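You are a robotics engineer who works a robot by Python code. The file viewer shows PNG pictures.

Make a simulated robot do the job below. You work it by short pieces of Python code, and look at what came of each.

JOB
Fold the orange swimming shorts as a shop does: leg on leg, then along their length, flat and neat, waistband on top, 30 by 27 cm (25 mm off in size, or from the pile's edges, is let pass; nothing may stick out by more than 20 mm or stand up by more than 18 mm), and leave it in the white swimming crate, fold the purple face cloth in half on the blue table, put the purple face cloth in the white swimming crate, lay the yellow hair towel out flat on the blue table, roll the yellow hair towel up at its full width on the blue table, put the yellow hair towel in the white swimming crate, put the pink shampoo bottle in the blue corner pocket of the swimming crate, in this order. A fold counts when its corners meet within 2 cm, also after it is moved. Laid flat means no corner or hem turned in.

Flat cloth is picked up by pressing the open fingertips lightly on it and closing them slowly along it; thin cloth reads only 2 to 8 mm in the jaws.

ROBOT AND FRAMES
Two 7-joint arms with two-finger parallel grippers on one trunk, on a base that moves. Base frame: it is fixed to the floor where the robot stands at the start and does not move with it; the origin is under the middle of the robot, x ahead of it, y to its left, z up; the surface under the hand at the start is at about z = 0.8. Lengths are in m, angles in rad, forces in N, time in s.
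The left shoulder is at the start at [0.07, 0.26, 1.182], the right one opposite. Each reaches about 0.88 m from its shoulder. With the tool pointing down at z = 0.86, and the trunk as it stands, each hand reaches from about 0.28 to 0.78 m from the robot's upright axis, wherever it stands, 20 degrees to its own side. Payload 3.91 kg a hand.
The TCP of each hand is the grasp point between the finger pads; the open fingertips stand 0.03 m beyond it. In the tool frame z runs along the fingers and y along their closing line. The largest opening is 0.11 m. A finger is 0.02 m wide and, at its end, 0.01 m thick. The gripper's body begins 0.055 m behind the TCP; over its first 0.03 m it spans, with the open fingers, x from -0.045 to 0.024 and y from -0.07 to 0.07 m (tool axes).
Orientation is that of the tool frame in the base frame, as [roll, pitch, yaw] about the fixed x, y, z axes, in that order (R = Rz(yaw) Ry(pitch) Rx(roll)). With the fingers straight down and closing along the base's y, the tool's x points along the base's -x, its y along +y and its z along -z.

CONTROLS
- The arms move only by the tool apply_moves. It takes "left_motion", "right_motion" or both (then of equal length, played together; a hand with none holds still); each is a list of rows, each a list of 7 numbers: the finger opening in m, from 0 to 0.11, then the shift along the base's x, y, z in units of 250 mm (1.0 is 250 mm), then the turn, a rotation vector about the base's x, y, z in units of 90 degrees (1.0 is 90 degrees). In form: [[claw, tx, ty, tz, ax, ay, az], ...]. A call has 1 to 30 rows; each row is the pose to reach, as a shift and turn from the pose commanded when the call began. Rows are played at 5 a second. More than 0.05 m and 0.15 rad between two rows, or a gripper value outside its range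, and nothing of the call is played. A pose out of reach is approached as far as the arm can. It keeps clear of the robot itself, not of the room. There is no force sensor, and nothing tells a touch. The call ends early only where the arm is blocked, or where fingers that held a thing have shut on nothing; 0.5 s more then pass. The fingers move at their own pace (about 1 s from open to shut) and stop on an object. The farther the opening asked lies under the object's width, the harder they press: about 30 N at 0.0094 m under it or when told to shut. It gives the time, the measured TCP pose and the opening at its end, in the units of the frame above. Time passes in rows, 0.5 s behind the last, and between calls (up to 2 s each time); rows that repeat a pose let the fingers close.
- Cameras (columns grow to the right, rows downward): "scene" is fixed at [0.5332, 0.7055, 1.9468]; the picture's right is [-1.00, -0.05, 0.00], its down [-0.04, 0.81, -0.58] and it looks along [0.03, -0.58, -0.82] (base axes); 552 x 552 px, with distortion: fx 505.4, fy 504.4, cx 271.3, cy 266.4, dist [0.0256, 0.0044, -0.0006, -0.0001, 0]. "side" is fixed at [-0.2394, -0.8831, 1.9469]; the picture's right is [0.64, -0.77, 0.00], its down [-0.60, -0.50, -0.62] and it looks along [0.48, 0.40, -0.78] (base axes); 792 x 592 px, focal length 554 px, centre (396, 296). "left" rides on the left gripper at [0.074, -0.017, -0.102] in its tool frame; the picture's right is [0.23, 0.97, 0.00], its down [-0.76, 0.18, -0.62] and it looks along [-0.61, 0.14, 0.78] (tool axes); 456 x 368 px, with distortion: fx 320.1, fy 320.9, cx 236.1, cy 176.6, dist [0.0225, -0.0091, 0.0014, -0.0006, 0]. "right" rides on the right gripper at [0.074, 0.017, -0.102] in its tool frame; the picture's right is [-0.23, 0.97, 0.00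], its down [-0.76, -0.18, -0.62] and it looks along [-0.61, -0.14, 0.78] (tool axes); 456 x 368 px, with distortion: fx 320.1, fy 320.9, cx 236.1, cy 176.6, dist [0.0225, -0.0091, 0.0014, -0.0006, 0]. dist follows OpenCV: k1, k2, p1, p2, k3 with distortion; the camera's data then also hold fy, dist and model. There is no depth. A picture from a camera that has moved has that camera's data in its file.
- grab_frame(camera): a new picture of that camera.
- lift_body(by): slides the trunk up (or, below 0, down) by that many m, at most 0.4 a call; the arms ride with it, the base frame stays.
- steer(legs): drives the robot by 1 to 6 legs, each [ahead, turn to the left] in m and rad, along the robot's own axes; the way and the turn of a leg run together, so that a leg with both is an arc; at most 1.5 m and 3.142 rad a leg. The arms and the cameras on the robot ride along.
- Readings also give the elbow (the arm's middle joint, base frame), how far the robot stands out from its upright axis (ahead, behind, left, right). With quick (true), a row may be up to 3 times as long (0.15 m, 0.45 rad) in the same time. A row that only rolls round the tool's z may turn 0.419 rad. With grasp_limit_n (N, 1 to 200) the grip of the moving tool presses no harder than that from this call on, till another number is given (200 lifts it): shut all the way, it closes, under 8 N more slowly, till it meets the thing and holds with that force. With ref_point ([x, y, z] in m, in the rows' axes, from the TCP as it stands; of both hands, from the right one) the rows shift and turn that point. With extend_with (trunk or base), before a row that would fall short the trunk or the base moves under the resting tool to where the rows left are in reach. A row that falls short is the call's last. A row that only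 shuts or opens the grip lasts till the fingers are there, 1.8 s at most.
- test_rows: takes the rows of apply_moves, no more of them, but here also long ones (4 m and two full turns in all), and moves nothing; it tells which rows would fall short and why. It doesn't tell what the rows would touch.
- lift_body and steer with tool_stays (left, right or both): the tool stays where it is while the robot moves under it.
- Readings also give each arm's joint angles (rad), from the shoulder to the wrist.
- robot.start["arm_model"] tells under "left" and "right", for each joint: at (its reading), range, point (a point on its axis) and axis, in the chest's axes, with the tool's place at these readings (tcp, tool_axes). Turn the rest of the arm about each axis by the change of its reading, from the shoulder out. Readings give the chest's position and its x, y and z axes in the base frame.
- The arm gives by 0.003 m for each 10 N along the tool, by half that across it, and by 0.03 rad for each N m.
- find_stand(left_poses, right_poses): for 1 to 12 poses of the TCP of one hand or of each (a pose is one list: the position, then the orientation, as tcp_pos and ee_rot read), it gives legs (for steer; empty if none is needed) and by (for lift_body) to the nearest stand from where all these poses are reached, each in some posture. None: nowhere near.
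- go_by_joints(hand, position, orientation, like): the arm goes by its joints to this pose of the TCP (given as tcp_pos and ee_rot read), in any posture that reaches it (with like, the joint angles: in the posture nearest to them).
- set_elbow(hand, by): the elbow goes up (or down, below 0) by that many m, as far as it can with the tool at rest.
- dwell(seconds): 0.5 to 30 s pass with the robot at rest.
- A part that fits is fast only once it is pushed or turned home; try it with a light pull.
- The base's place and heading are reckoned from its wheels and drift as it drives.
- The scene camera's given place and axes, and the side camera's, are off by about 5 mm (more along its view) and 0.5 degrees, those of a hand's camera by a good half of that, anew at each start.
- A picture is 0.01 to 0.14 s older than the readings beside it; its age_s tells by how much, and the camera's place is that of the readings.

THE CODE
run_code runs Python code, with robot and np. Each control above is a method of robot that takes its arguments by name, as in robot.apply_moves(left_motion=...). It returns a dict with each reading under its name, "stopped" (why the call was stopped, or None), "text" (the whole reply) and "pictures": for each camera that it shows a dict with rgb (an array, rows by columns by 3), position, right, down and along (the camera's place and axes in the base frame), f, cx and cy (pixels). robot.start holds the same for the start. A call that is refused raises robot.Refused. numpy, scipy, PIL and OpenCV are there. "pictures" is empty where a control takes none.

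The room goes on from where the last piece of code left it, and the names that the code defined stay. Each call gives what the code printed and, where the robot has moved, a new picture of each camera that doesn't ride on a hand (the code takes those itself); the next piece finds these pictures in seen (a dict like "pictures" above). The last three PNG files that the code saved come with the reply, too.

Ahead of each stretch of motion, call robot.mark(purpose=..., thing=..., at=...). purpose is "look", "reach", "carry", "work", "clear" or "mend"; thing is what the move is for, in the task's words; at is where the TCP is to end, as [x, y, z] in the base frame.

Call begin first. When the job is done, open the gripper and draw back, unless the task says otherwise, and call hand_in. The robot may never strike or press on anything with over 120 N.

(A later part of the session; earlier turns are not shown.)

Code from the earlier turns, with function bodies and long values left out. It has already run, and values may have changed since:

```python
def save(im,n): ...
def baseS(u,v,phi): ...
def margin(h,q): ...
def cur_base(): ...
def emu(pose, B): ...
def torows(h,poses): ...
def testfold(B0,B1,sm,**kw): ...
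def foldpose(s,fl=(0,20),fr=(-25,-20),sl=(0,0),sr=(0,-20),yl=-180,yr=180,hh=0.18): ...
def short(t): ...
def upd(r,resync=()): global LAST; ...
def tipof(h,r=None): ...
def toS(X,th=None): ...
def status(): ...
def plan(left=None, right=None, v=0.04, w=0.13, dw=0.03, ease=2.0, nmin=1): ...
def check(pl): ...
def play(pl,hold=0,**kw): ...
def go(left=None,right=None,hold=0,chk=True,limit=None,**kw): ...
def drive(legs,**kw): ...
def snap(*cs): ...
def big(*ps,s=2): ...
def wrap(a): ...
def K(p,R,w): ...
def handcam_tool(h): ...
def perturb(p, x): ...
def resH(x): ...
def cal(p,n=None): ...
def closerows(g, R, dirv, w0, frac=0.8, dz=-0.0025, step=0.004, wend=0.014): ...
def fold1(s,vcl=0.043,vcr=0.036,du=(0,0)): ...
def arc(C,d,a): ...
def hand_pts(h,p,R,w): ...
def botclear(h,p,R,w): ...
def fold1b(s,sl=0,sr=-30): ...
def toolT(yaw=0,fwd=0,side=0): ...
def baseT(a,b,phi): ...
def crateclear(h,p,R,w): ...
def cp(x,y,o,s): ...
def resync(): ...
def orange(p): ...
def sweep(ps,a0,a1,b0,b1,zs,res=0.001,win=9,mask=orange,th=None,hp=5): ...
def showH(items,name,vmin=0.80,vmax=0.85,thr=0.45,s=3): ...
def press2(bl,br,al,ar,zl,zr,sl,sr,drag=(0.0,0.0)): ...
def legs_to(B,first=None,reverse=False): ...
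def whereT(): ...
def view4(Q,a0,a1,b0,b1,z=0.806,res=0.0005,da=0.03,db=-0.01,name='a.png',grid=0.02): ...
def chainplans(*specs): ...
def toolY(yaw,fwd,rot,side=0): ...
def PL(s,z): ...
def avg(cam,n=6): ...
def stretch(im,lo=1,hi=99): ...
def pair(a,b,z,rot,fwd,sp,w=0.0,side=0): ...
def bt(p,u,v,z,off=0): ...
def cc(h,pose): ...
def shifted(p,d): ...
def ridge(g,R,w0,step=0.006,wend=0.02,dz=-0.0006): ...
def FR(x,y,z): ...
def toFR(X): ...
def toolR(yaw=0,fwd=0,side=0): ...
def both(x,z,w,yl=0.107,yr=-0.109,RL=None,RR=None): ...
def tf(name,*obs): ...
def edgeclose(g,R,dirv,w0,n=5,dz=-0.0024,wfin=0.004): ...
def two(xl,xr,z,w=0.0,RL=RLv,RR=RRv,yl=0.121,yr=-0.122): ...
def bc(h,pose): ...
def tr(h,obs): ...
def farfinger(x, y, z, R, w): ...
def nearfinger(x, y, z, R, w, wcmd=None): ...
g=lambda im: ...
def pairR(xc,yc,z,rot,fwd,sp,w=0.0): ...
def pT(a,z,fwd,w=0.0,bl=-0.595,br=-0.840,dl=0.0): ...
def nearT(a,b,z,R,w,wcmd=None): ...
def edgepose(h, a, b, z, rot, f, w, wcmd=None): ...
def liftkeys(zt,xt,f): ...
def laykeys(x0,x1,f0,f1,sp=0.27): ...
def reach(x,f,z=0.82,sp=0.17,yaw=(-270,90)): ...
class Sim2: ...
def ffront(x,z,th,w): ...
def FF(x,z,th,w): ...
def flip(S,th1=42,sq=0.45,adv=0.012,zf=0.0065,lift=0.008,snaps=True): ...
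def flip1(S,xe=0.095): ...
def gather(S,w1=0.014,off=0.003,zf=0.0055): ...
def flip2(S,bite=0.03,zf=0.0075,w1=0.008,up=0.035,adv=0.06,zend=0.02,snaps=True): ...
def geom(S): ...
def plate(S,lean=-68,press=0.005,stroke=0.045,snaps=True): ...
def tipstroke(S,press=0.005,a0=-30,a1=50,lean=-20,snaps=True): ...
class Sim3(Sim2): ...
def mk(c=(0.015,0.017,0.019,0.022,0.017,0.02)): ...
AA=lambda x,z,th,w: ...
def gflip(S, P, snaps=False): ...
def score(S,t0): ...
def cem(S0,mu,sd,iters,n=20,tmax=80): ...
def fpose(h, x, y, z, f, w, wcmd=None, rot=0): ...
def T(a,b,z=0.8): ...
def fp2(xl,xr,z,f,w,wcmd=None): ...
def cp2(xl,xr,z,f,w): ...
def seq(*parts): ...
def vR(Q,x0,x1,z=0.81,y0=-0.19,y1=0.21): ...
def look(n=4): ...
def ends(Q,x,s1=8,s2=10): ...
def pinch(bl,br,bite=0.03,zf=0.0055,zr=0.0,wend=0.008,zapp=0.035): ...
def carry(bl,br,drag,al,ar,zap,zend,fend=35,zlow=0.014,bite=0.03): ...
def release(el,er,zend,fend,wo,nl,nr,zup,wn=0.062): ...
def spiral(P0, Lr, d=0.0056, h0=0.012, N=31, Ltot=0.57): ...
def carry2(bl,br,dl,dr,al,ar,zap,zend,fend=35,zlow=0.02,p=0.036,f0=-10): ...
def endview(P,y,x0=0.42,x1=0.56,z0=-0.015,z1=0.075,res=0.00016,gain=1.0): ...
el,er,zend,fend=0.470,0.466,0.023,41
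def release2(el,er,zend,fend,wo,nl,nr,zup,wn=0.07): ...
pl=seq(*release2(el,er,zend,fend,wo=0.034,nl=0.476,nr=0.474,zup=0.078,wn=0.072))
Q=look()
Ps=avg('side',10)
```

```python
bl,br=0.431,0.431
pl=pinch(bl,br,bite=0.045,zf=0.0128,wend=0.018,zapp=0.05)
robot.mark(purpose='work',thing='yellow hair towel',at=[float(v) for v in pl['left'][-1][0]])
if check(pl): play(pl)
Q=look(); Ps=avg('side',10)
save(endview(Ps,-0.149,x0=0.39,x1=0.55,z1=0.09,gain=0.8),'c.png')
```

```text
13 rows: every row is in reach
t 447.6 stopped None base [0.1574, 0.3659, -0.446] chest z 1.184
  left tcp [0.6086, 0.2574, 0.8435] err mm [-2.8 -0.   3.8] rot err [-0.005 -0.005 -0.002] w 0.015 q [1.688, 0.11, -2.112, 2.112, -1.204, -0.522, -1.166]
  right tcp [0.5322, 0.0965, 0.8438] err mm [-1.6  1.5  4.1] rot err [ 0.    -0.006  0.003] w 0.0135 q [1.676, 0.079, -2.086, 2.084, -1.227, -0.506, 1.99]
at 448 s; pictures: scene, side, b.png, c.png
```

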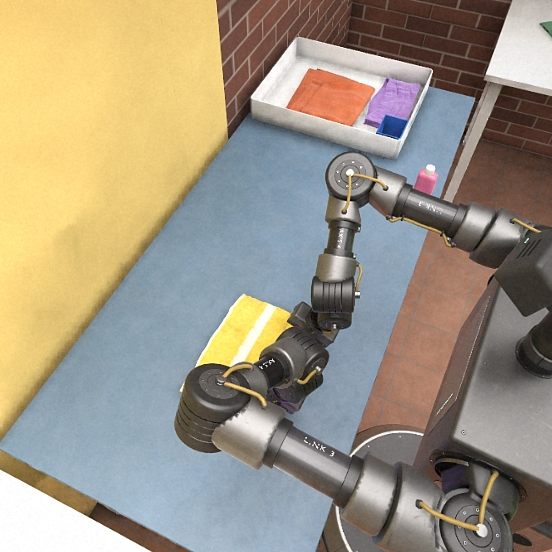

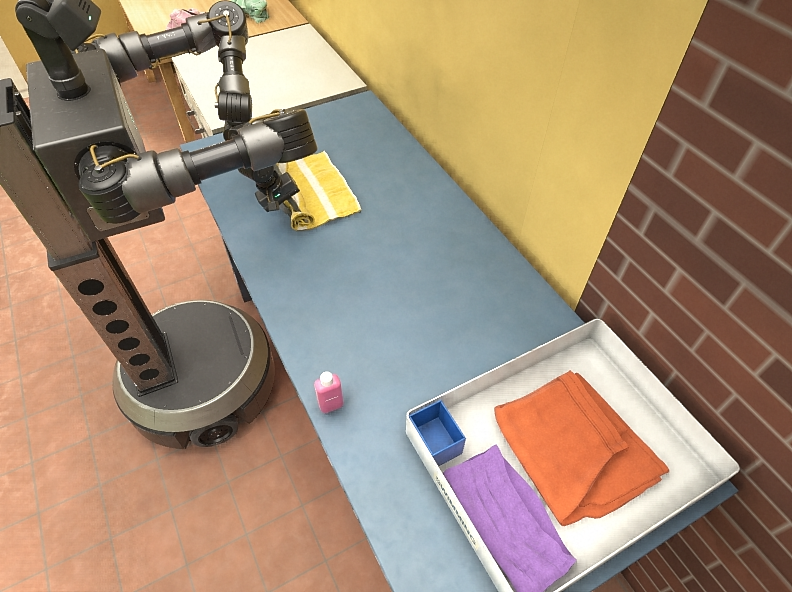

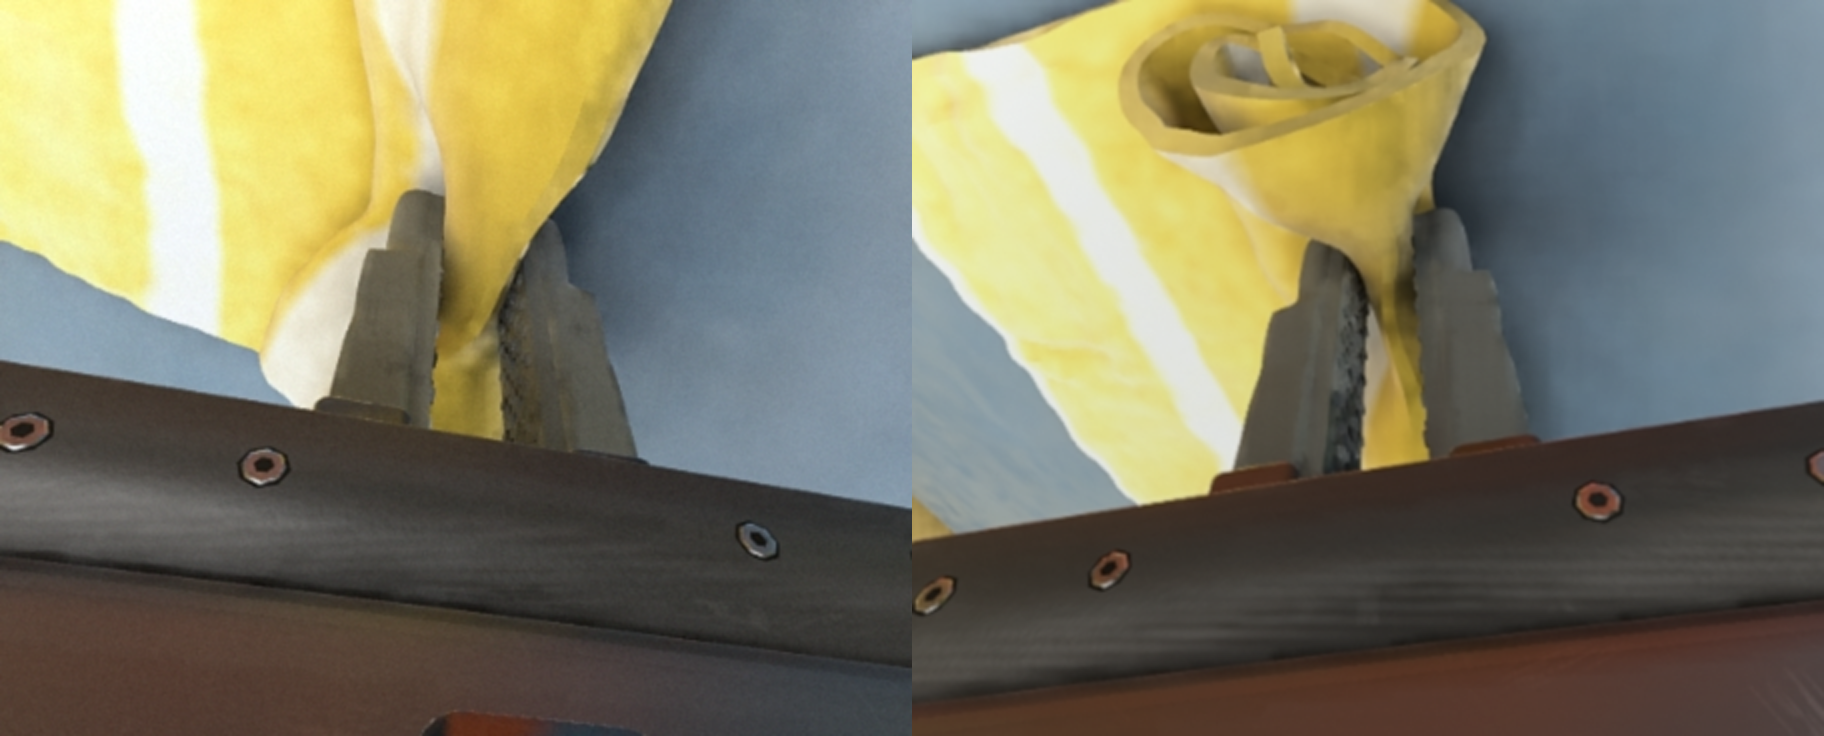

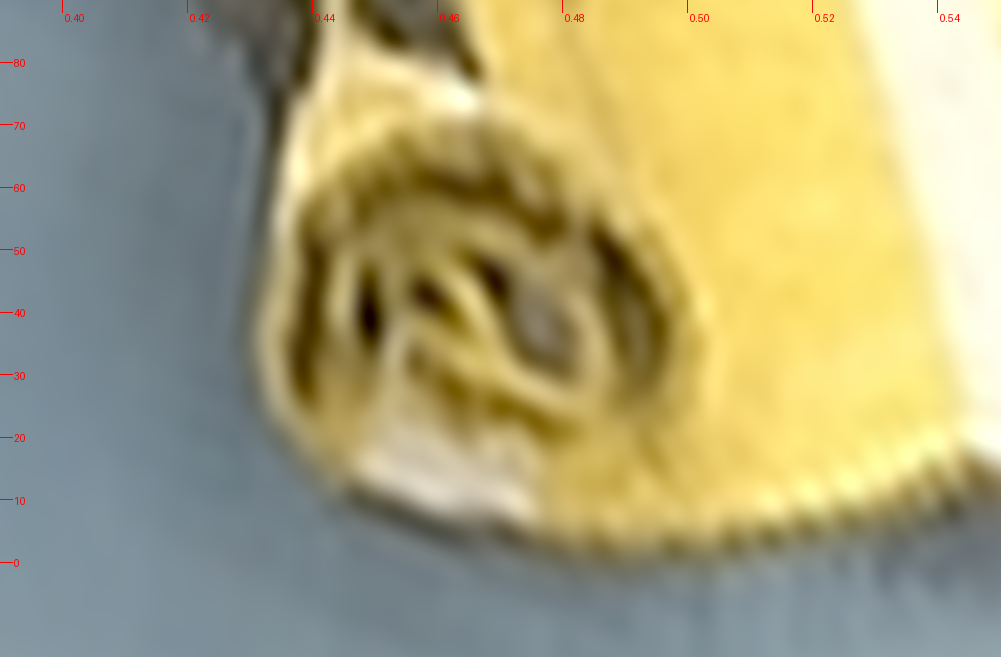

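```python
zend,fend=0.027,41
parts,(el,er)=carry2(bl,br,0.060,0.060,al=0.102,ar=0.101,zap=0.038,zend=zend,fend=fend,zlow=0.021,p=0.037,f0=-6)
print(el,er)
pl=seq(*parts)
robot.mark(purpose='work',thing='yellow hair towel',at=[float(v) for v in pl['left'][-1][0]])
if check(pl): play(pl)
Q=look(); Ps=avg('side',10); vR(Q,0.38,0.66,z=0.82)
save(endview(Ps,-0.149,x0=0.39,x1=0.55,z1=0.09,gain=0.8),'c.png')
```

```text
0.473 0.472
13 rows: every row is in reach
t 451.0 stopped None base [0.1574, 0.3659, -0.446] chest z 1.1828
  left tcp [0.6437, 0.2411, 0.8506] err mm [-0.5 -0.7  0.5] rot err [ 0.002 -0.001 -0.004] w 0.0145 q [1.641, -0.162, -2.51, 0.97, -1.197, 1.211, -2.176]
  right tcp [0.5648, 0.0796, 0.8504] err mm [-0.8 -0.2  0.3] rot err [-0.002 -0.005 -0.002] w 0.012 q [1.632, -0.178, -2.478, 0.951, -1.222, 1.197, 0.974]
at 451 s; pictures: scene, side, b.png, a.png, c.png
```

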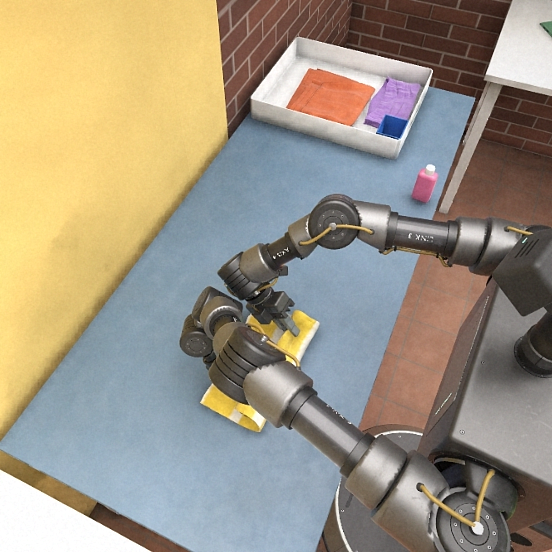

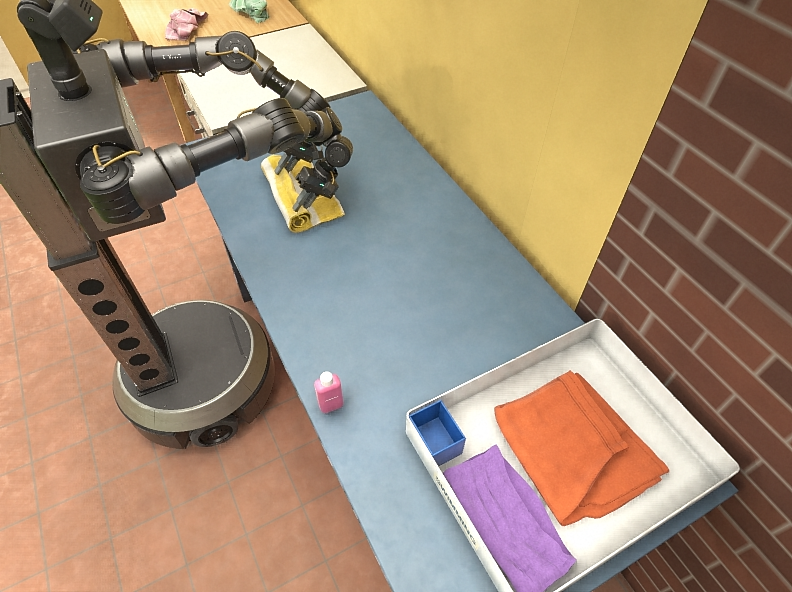

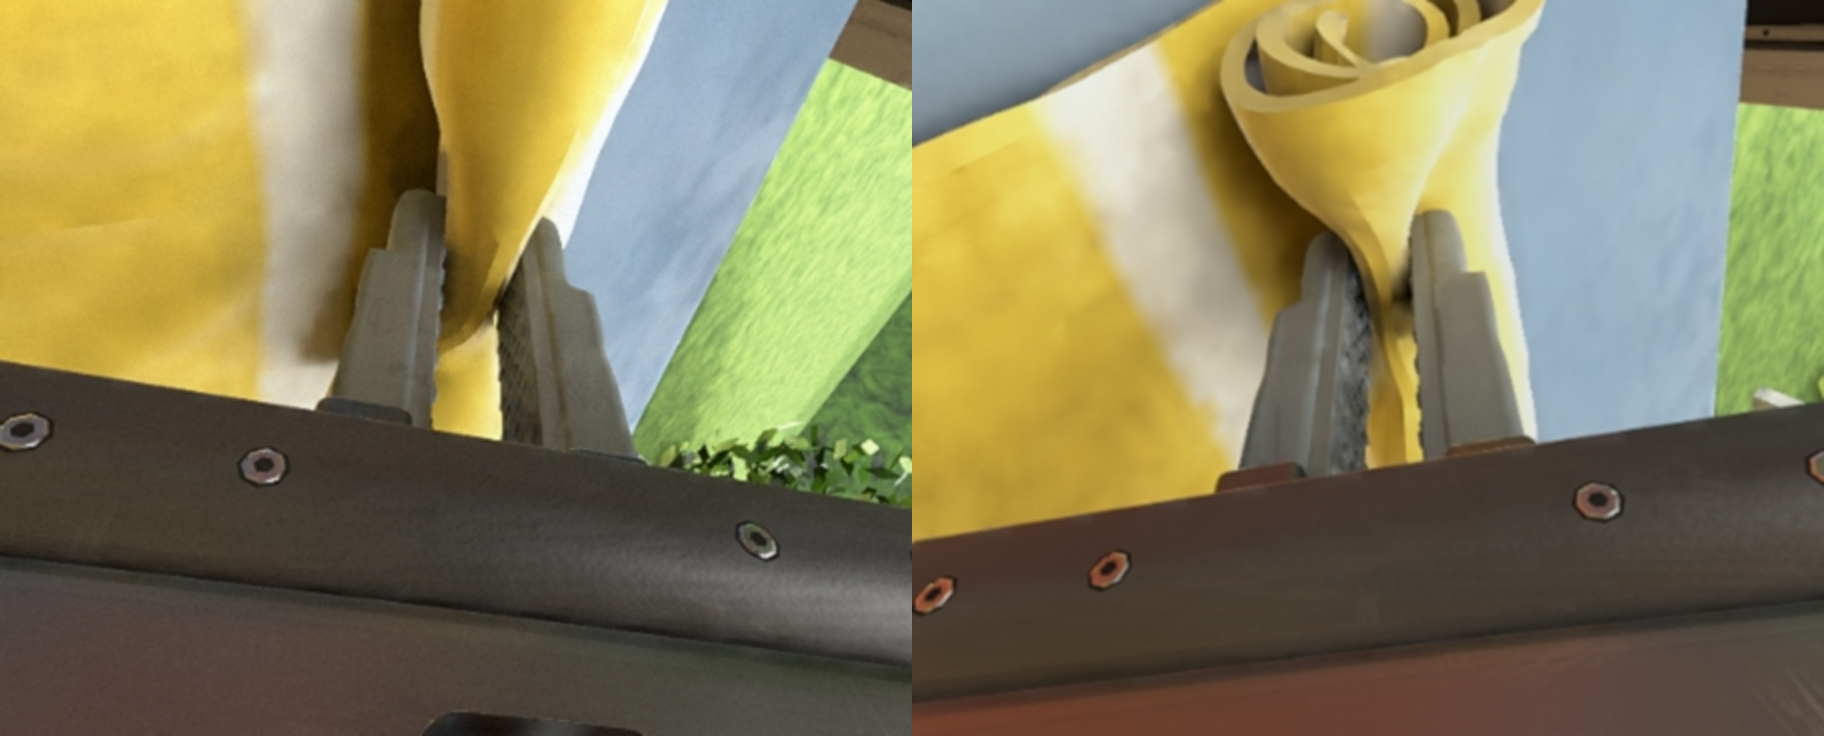

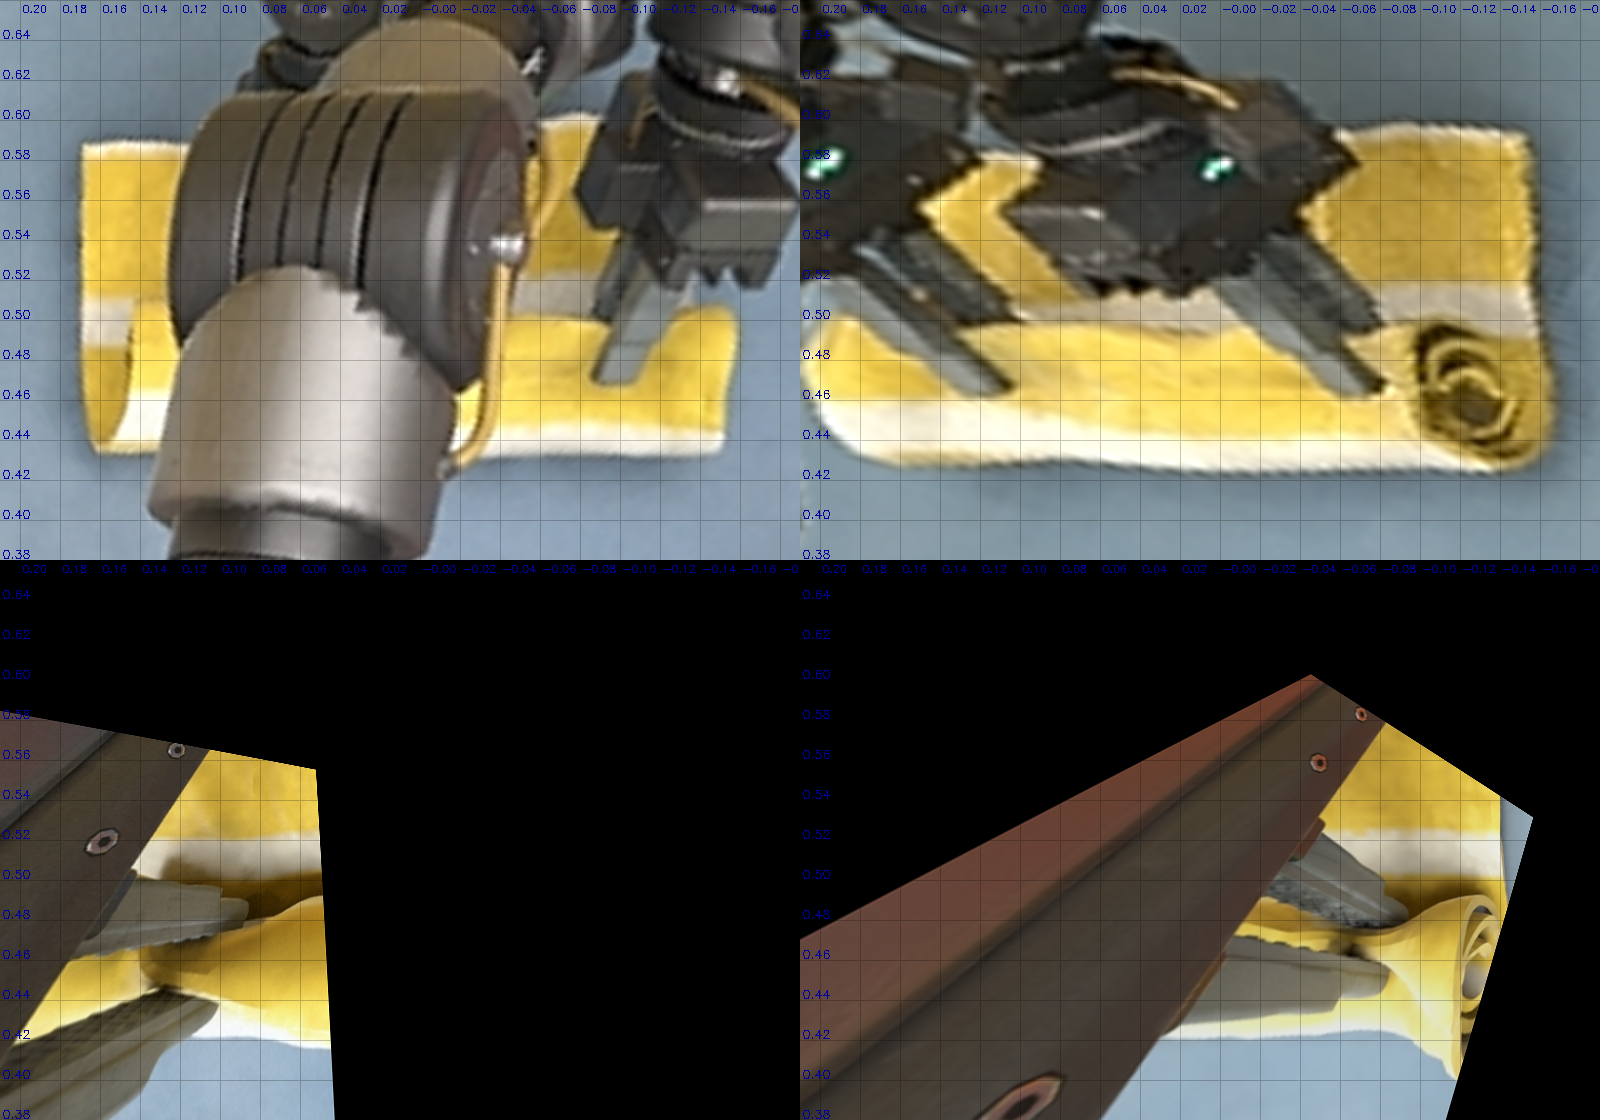

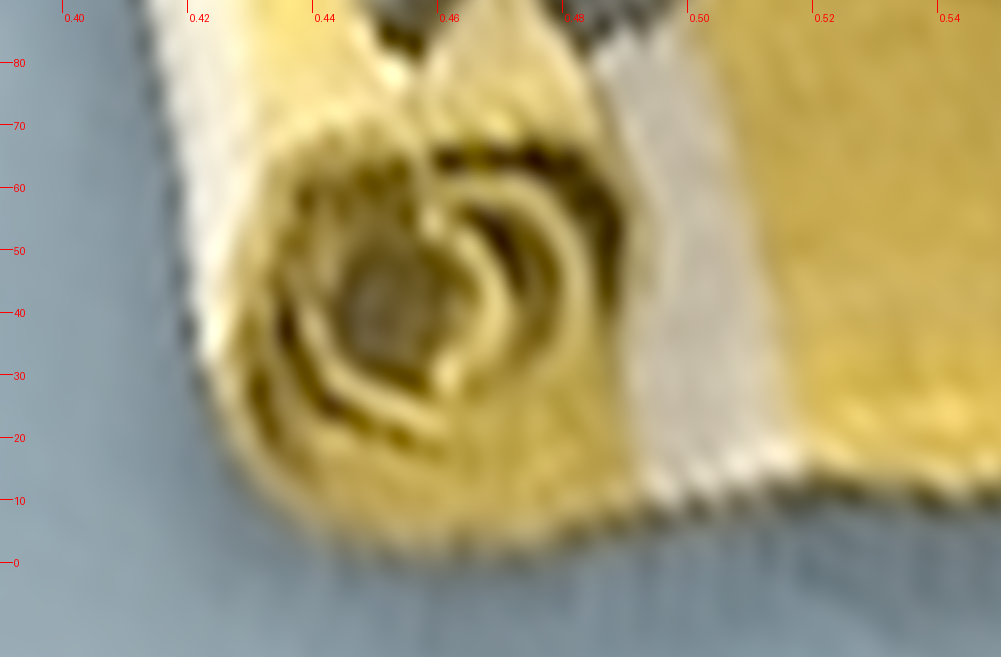

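```python
pl=seq(*release2(el,er,zend,fend,wo=0.038,nl=0.484,nr=0.482,zup=0.082,wn=0.074))
robot.mark(purpose='work',thing='yellow hair towel',at=[float(v) for v in pl['left'][-1][0]])
if check(pl): play(pl)
Q=look(); Ps=avg('side',10); vR(Q,0.38,0.66,z=0.82)
save(endview(Ps,-0.149,x0=0.39,x1=0.55,z1=0.09,gain=0.8),'c.png')
```

```text
12 rows: every row is in reach
t 454.1 stopped None base [0.1574, 0.3659, -0.446] chest z 1.1833
  left tcp [0.5973, 0.2636, 0.9045] err mm [-0.7 -0.2  0.3] rot err [0.003 0.003 0.003] w 0.0725 q [1.848, 0.169, -2.018, 2.149, -1.166, -0.171, -1.213]
  right tcp [0.5178, 0.1021, 0.9041] err mm [-0.8 -0.2 -0.1] rot err [-0.    -0.     0.003] w 0.0751 q [1.829, 0.141, -1.984, 2.133, -1.196, -0.171, 1.948]
at 454 s; pictures: scene, side, b.png, a.png, c.png
```

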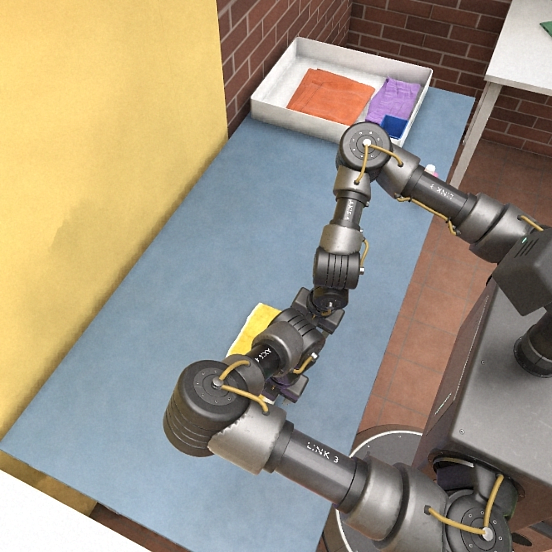

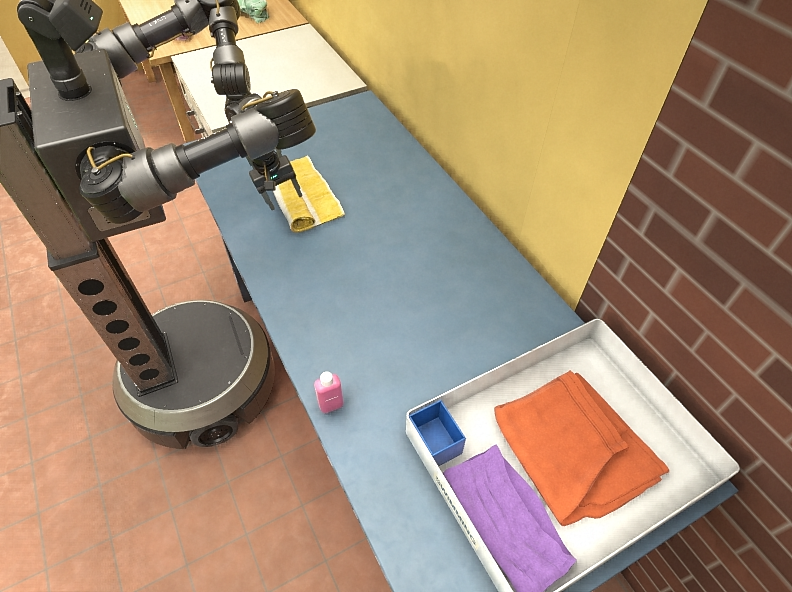

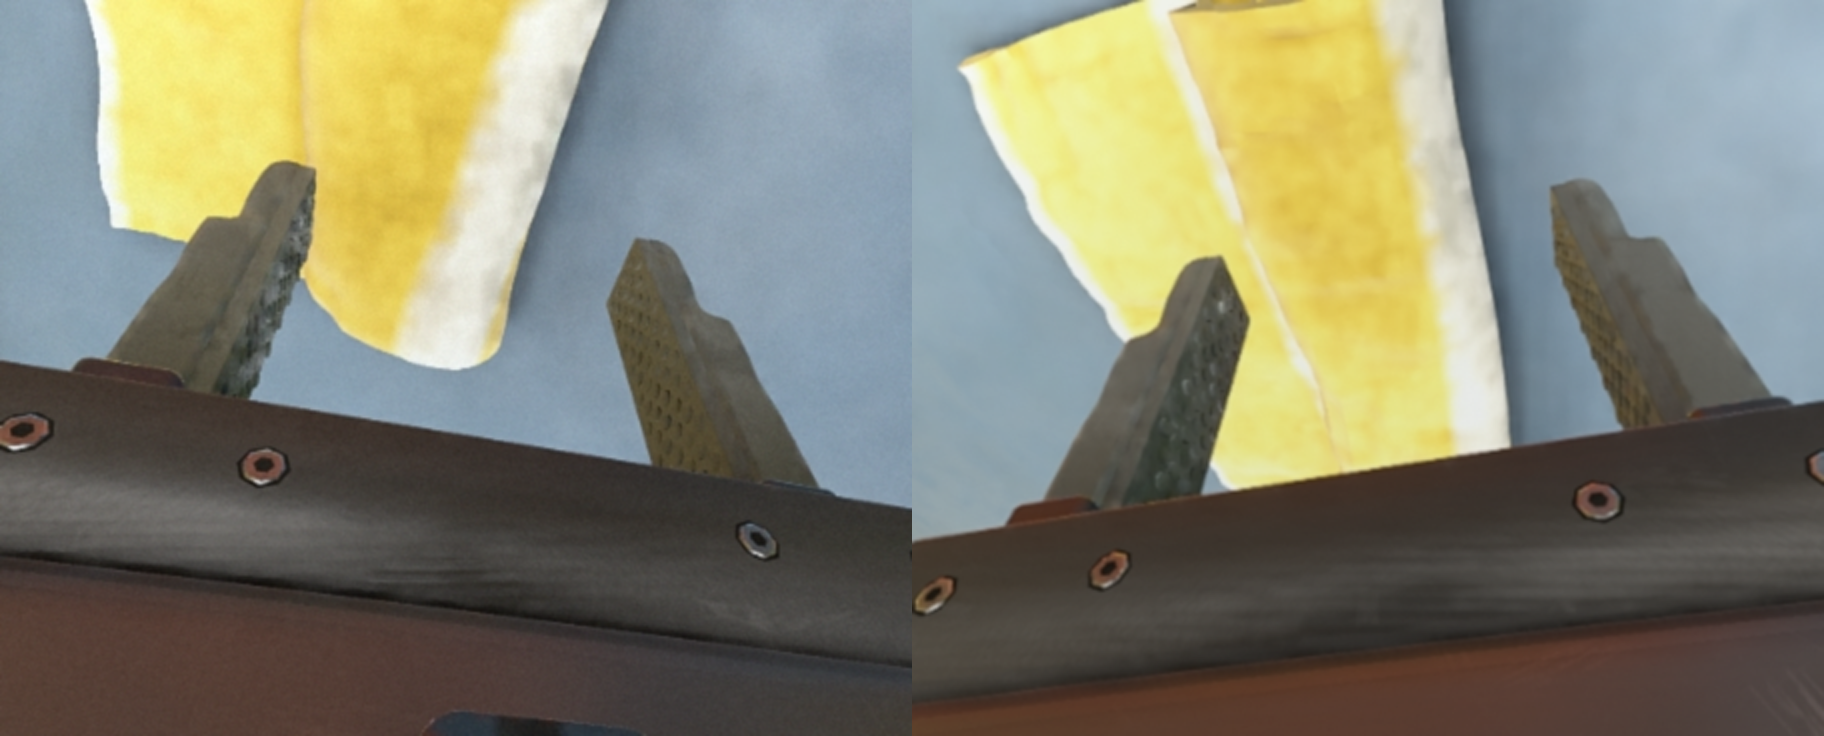

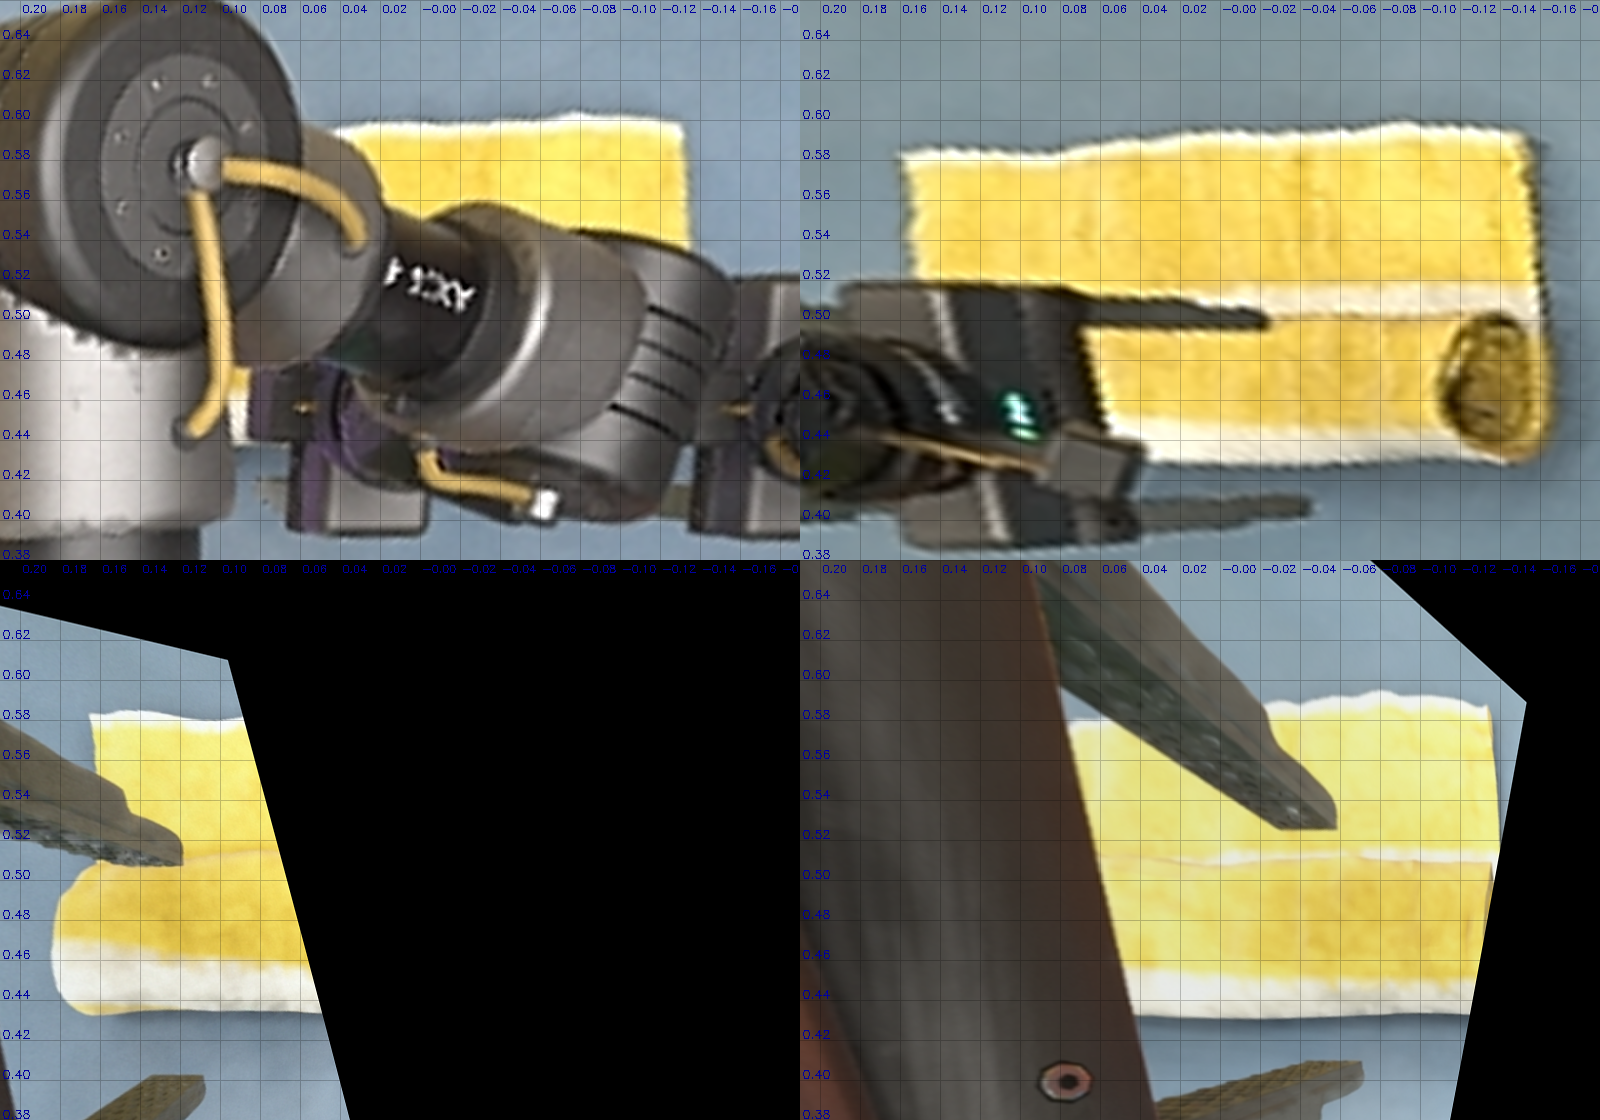

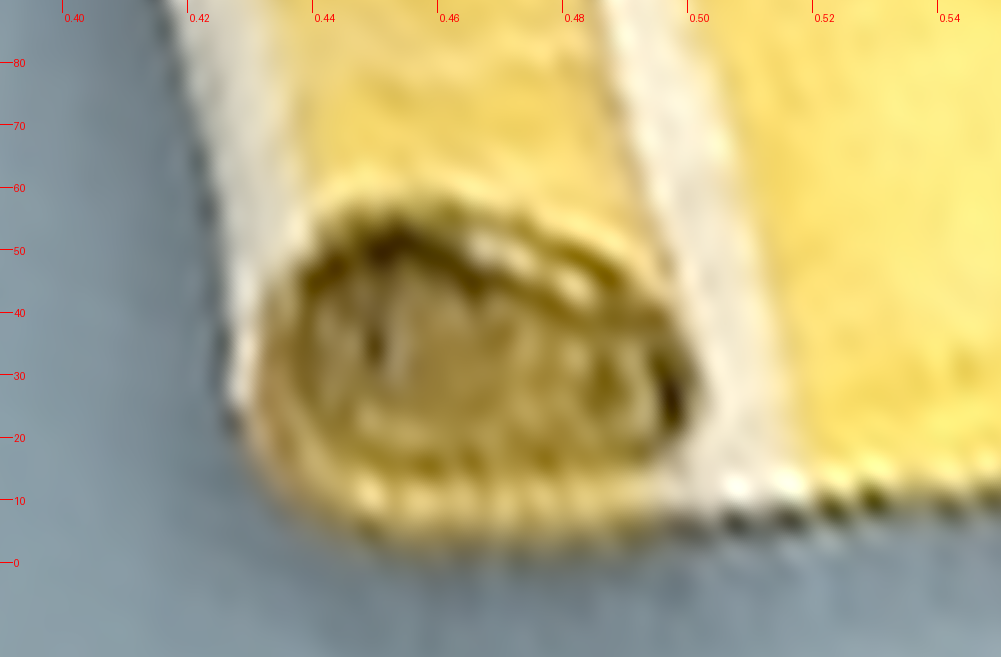

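```python
bl,br=0.434,0.432
pl=pinch(bl,br,bite=0.048,zf=0.0155,wend=0.020,zapp=0.058)
robot.mark(purpose='work',thing='yellow hair towel',at=[float(v) for v in pl['left'][-1][0]])
if check(pl): play(pl)
Q=look(); Ps=avg('side',10)
save(endview(Ps,-0.149,x0=0.39,x1=0.55,z1=0.09,gain=0.8),'c.png')
```

```text
13 rows: every row is in reach
t 457.5 stopped None base [0.1574, 0.3659, -0.446] chest z 1.184
  left tcp [0.6125, 0.2552, 0.8466] err mm [-3.5 -0.   4.5] rot err [ 0.001 -0.002 -0.004] w 0.0145 q [1.707, 0.108, -2.122, 2.1, -1.18, -0.499, -1.187]
  right tcp [0.5337, 0.095, 0.8464] err mm [-2.9  1.3  4.3] rot err [ 0.    -0.006  0.005] w 0.0161 q [1.698, 0.075, -2.105, 2.084, -1.197, -0.494, 1.983]
at 460 s; pictures: scene, side, b.png, c.png
```

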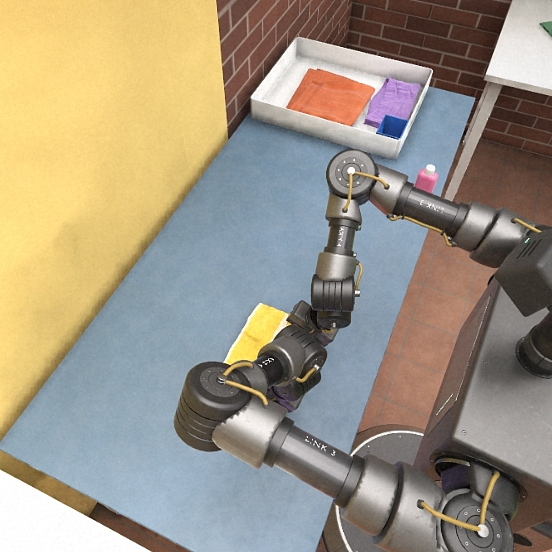

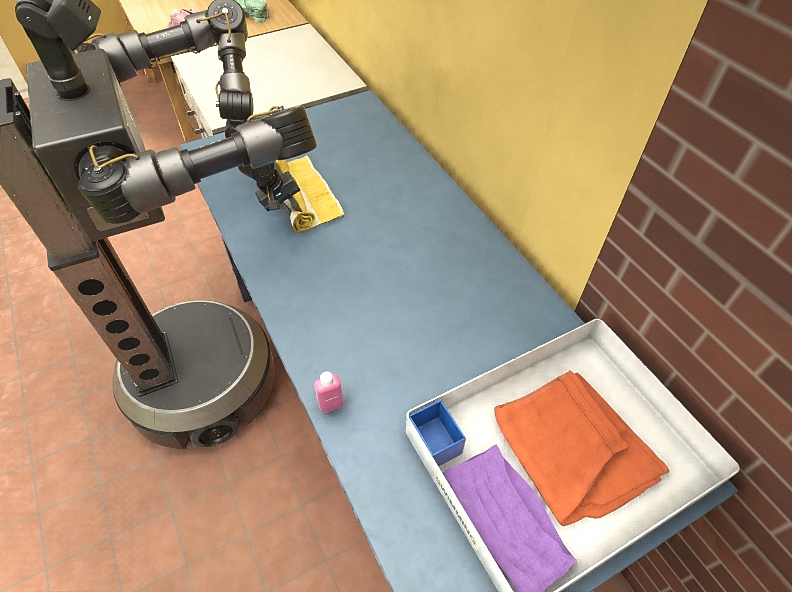

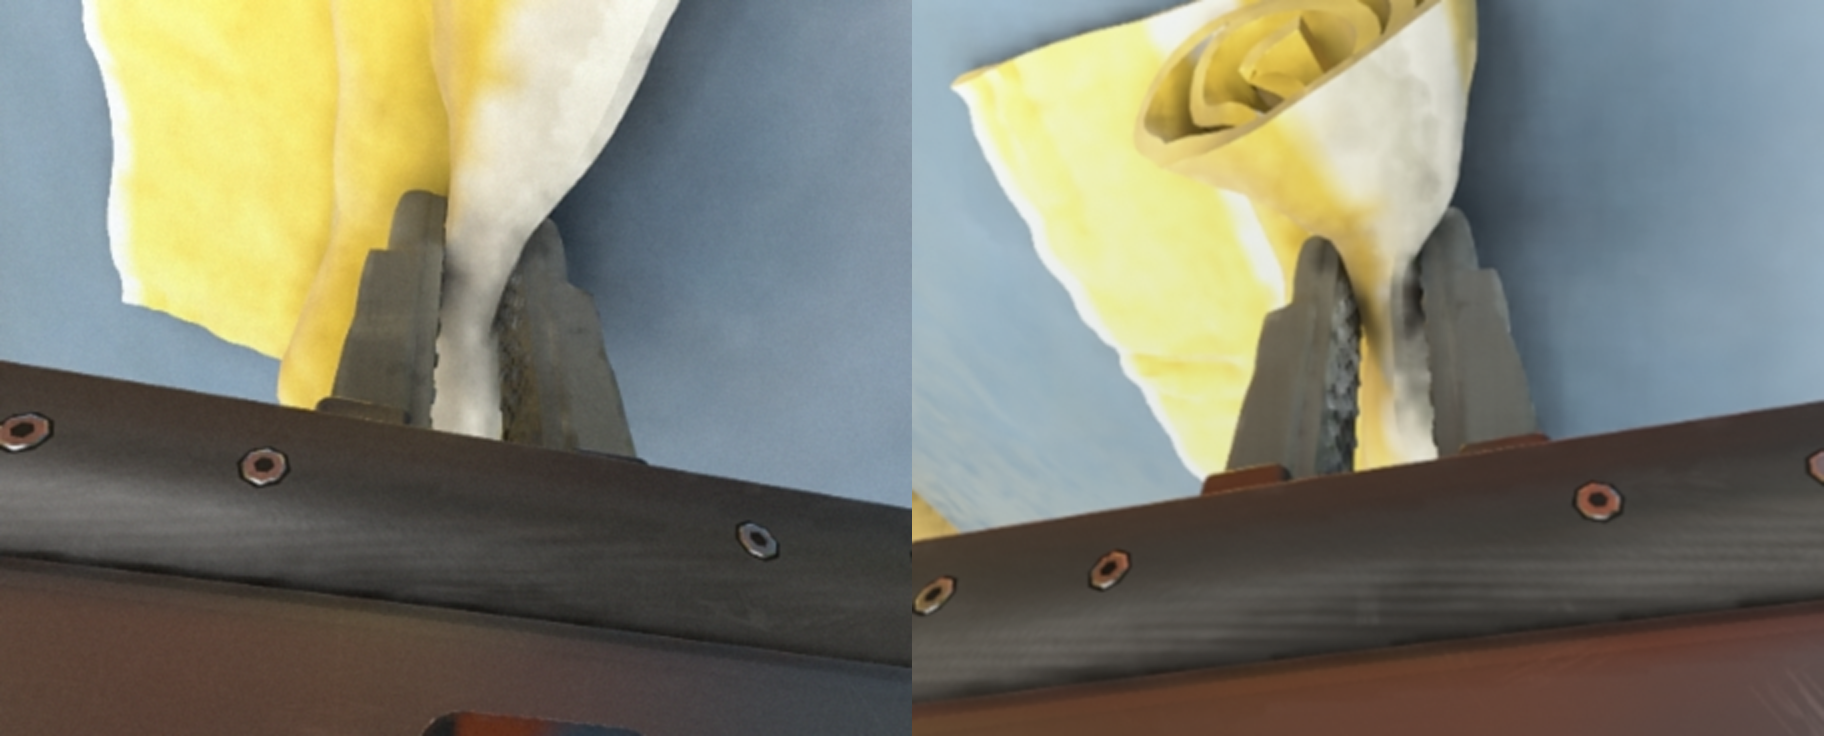

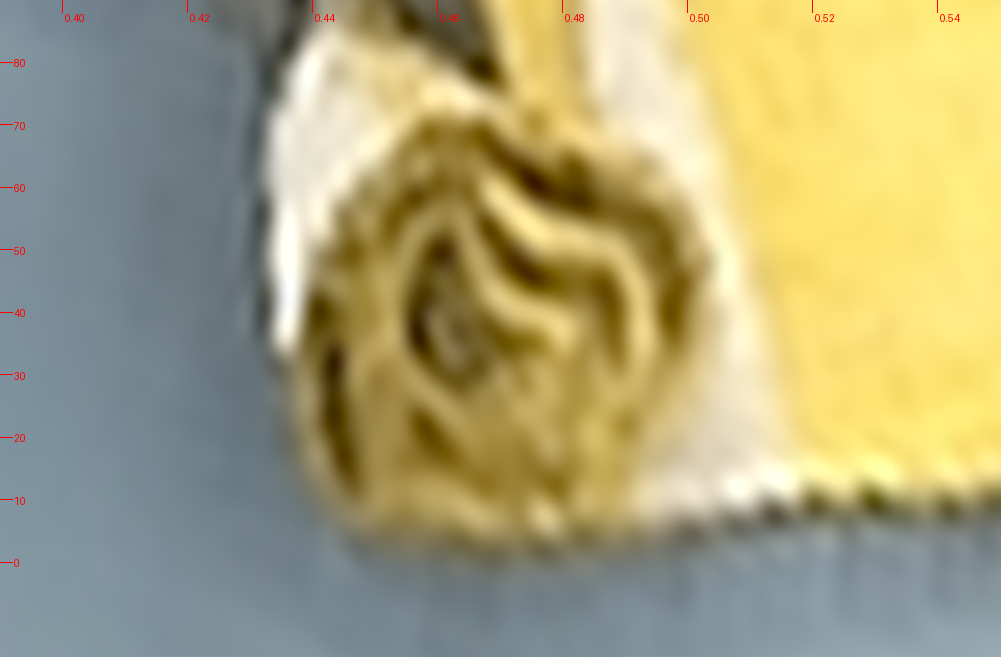

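```python
zend,fend=0.029,41
parts,(el,er)=carry2(bl,br,0.064,0.068,al=0.106,ar=0.111,zap=0.041,zend=zend,fend=fend,zlow=0.024,p=0.039,f0=-6)
print(el,er)
pl=seq(*parts)
robot.mark(purpose='work',thing='yellow hair towel',at=[float(v) for v in pl['left'][-1][0]])
if check(pl): play(pl)
Q=look(); Ps=avg('side',10); vR(Q,0.38,0.62,z=0.82)
save(endview(Ps,-0.149,x0=0.39,x1=0.55,z1=0.09,gain=0.8),'c.png')
```

```text
0.476 0.475
14 rows: every row is in reach
t 463.1 stopped None base [0.1574, 0.3659, -0.446] chest z 1.1829
  left tcp [0.6458, 0.2398, 0.8531] err mm [-1.1 -0.7  1. ] rot err [ 0.004 -0.002 -0.001] w 0.0129 q [1.642, -0.171, -2.524, 0.955, -1.204, 1.229, -2.19]
  right tcp [0.5675, 0.0783, 0.8524] err mm [-0.8 -0.2  0.3] rot err [-0.001 -0.002 -0.001] w 0.0147 q [1.625, -0.199, -2.508, 0.908, -1.251, 1.234, 0.925]
at 463 s; pictures: scene, side, b.png, a.png, c.png
```

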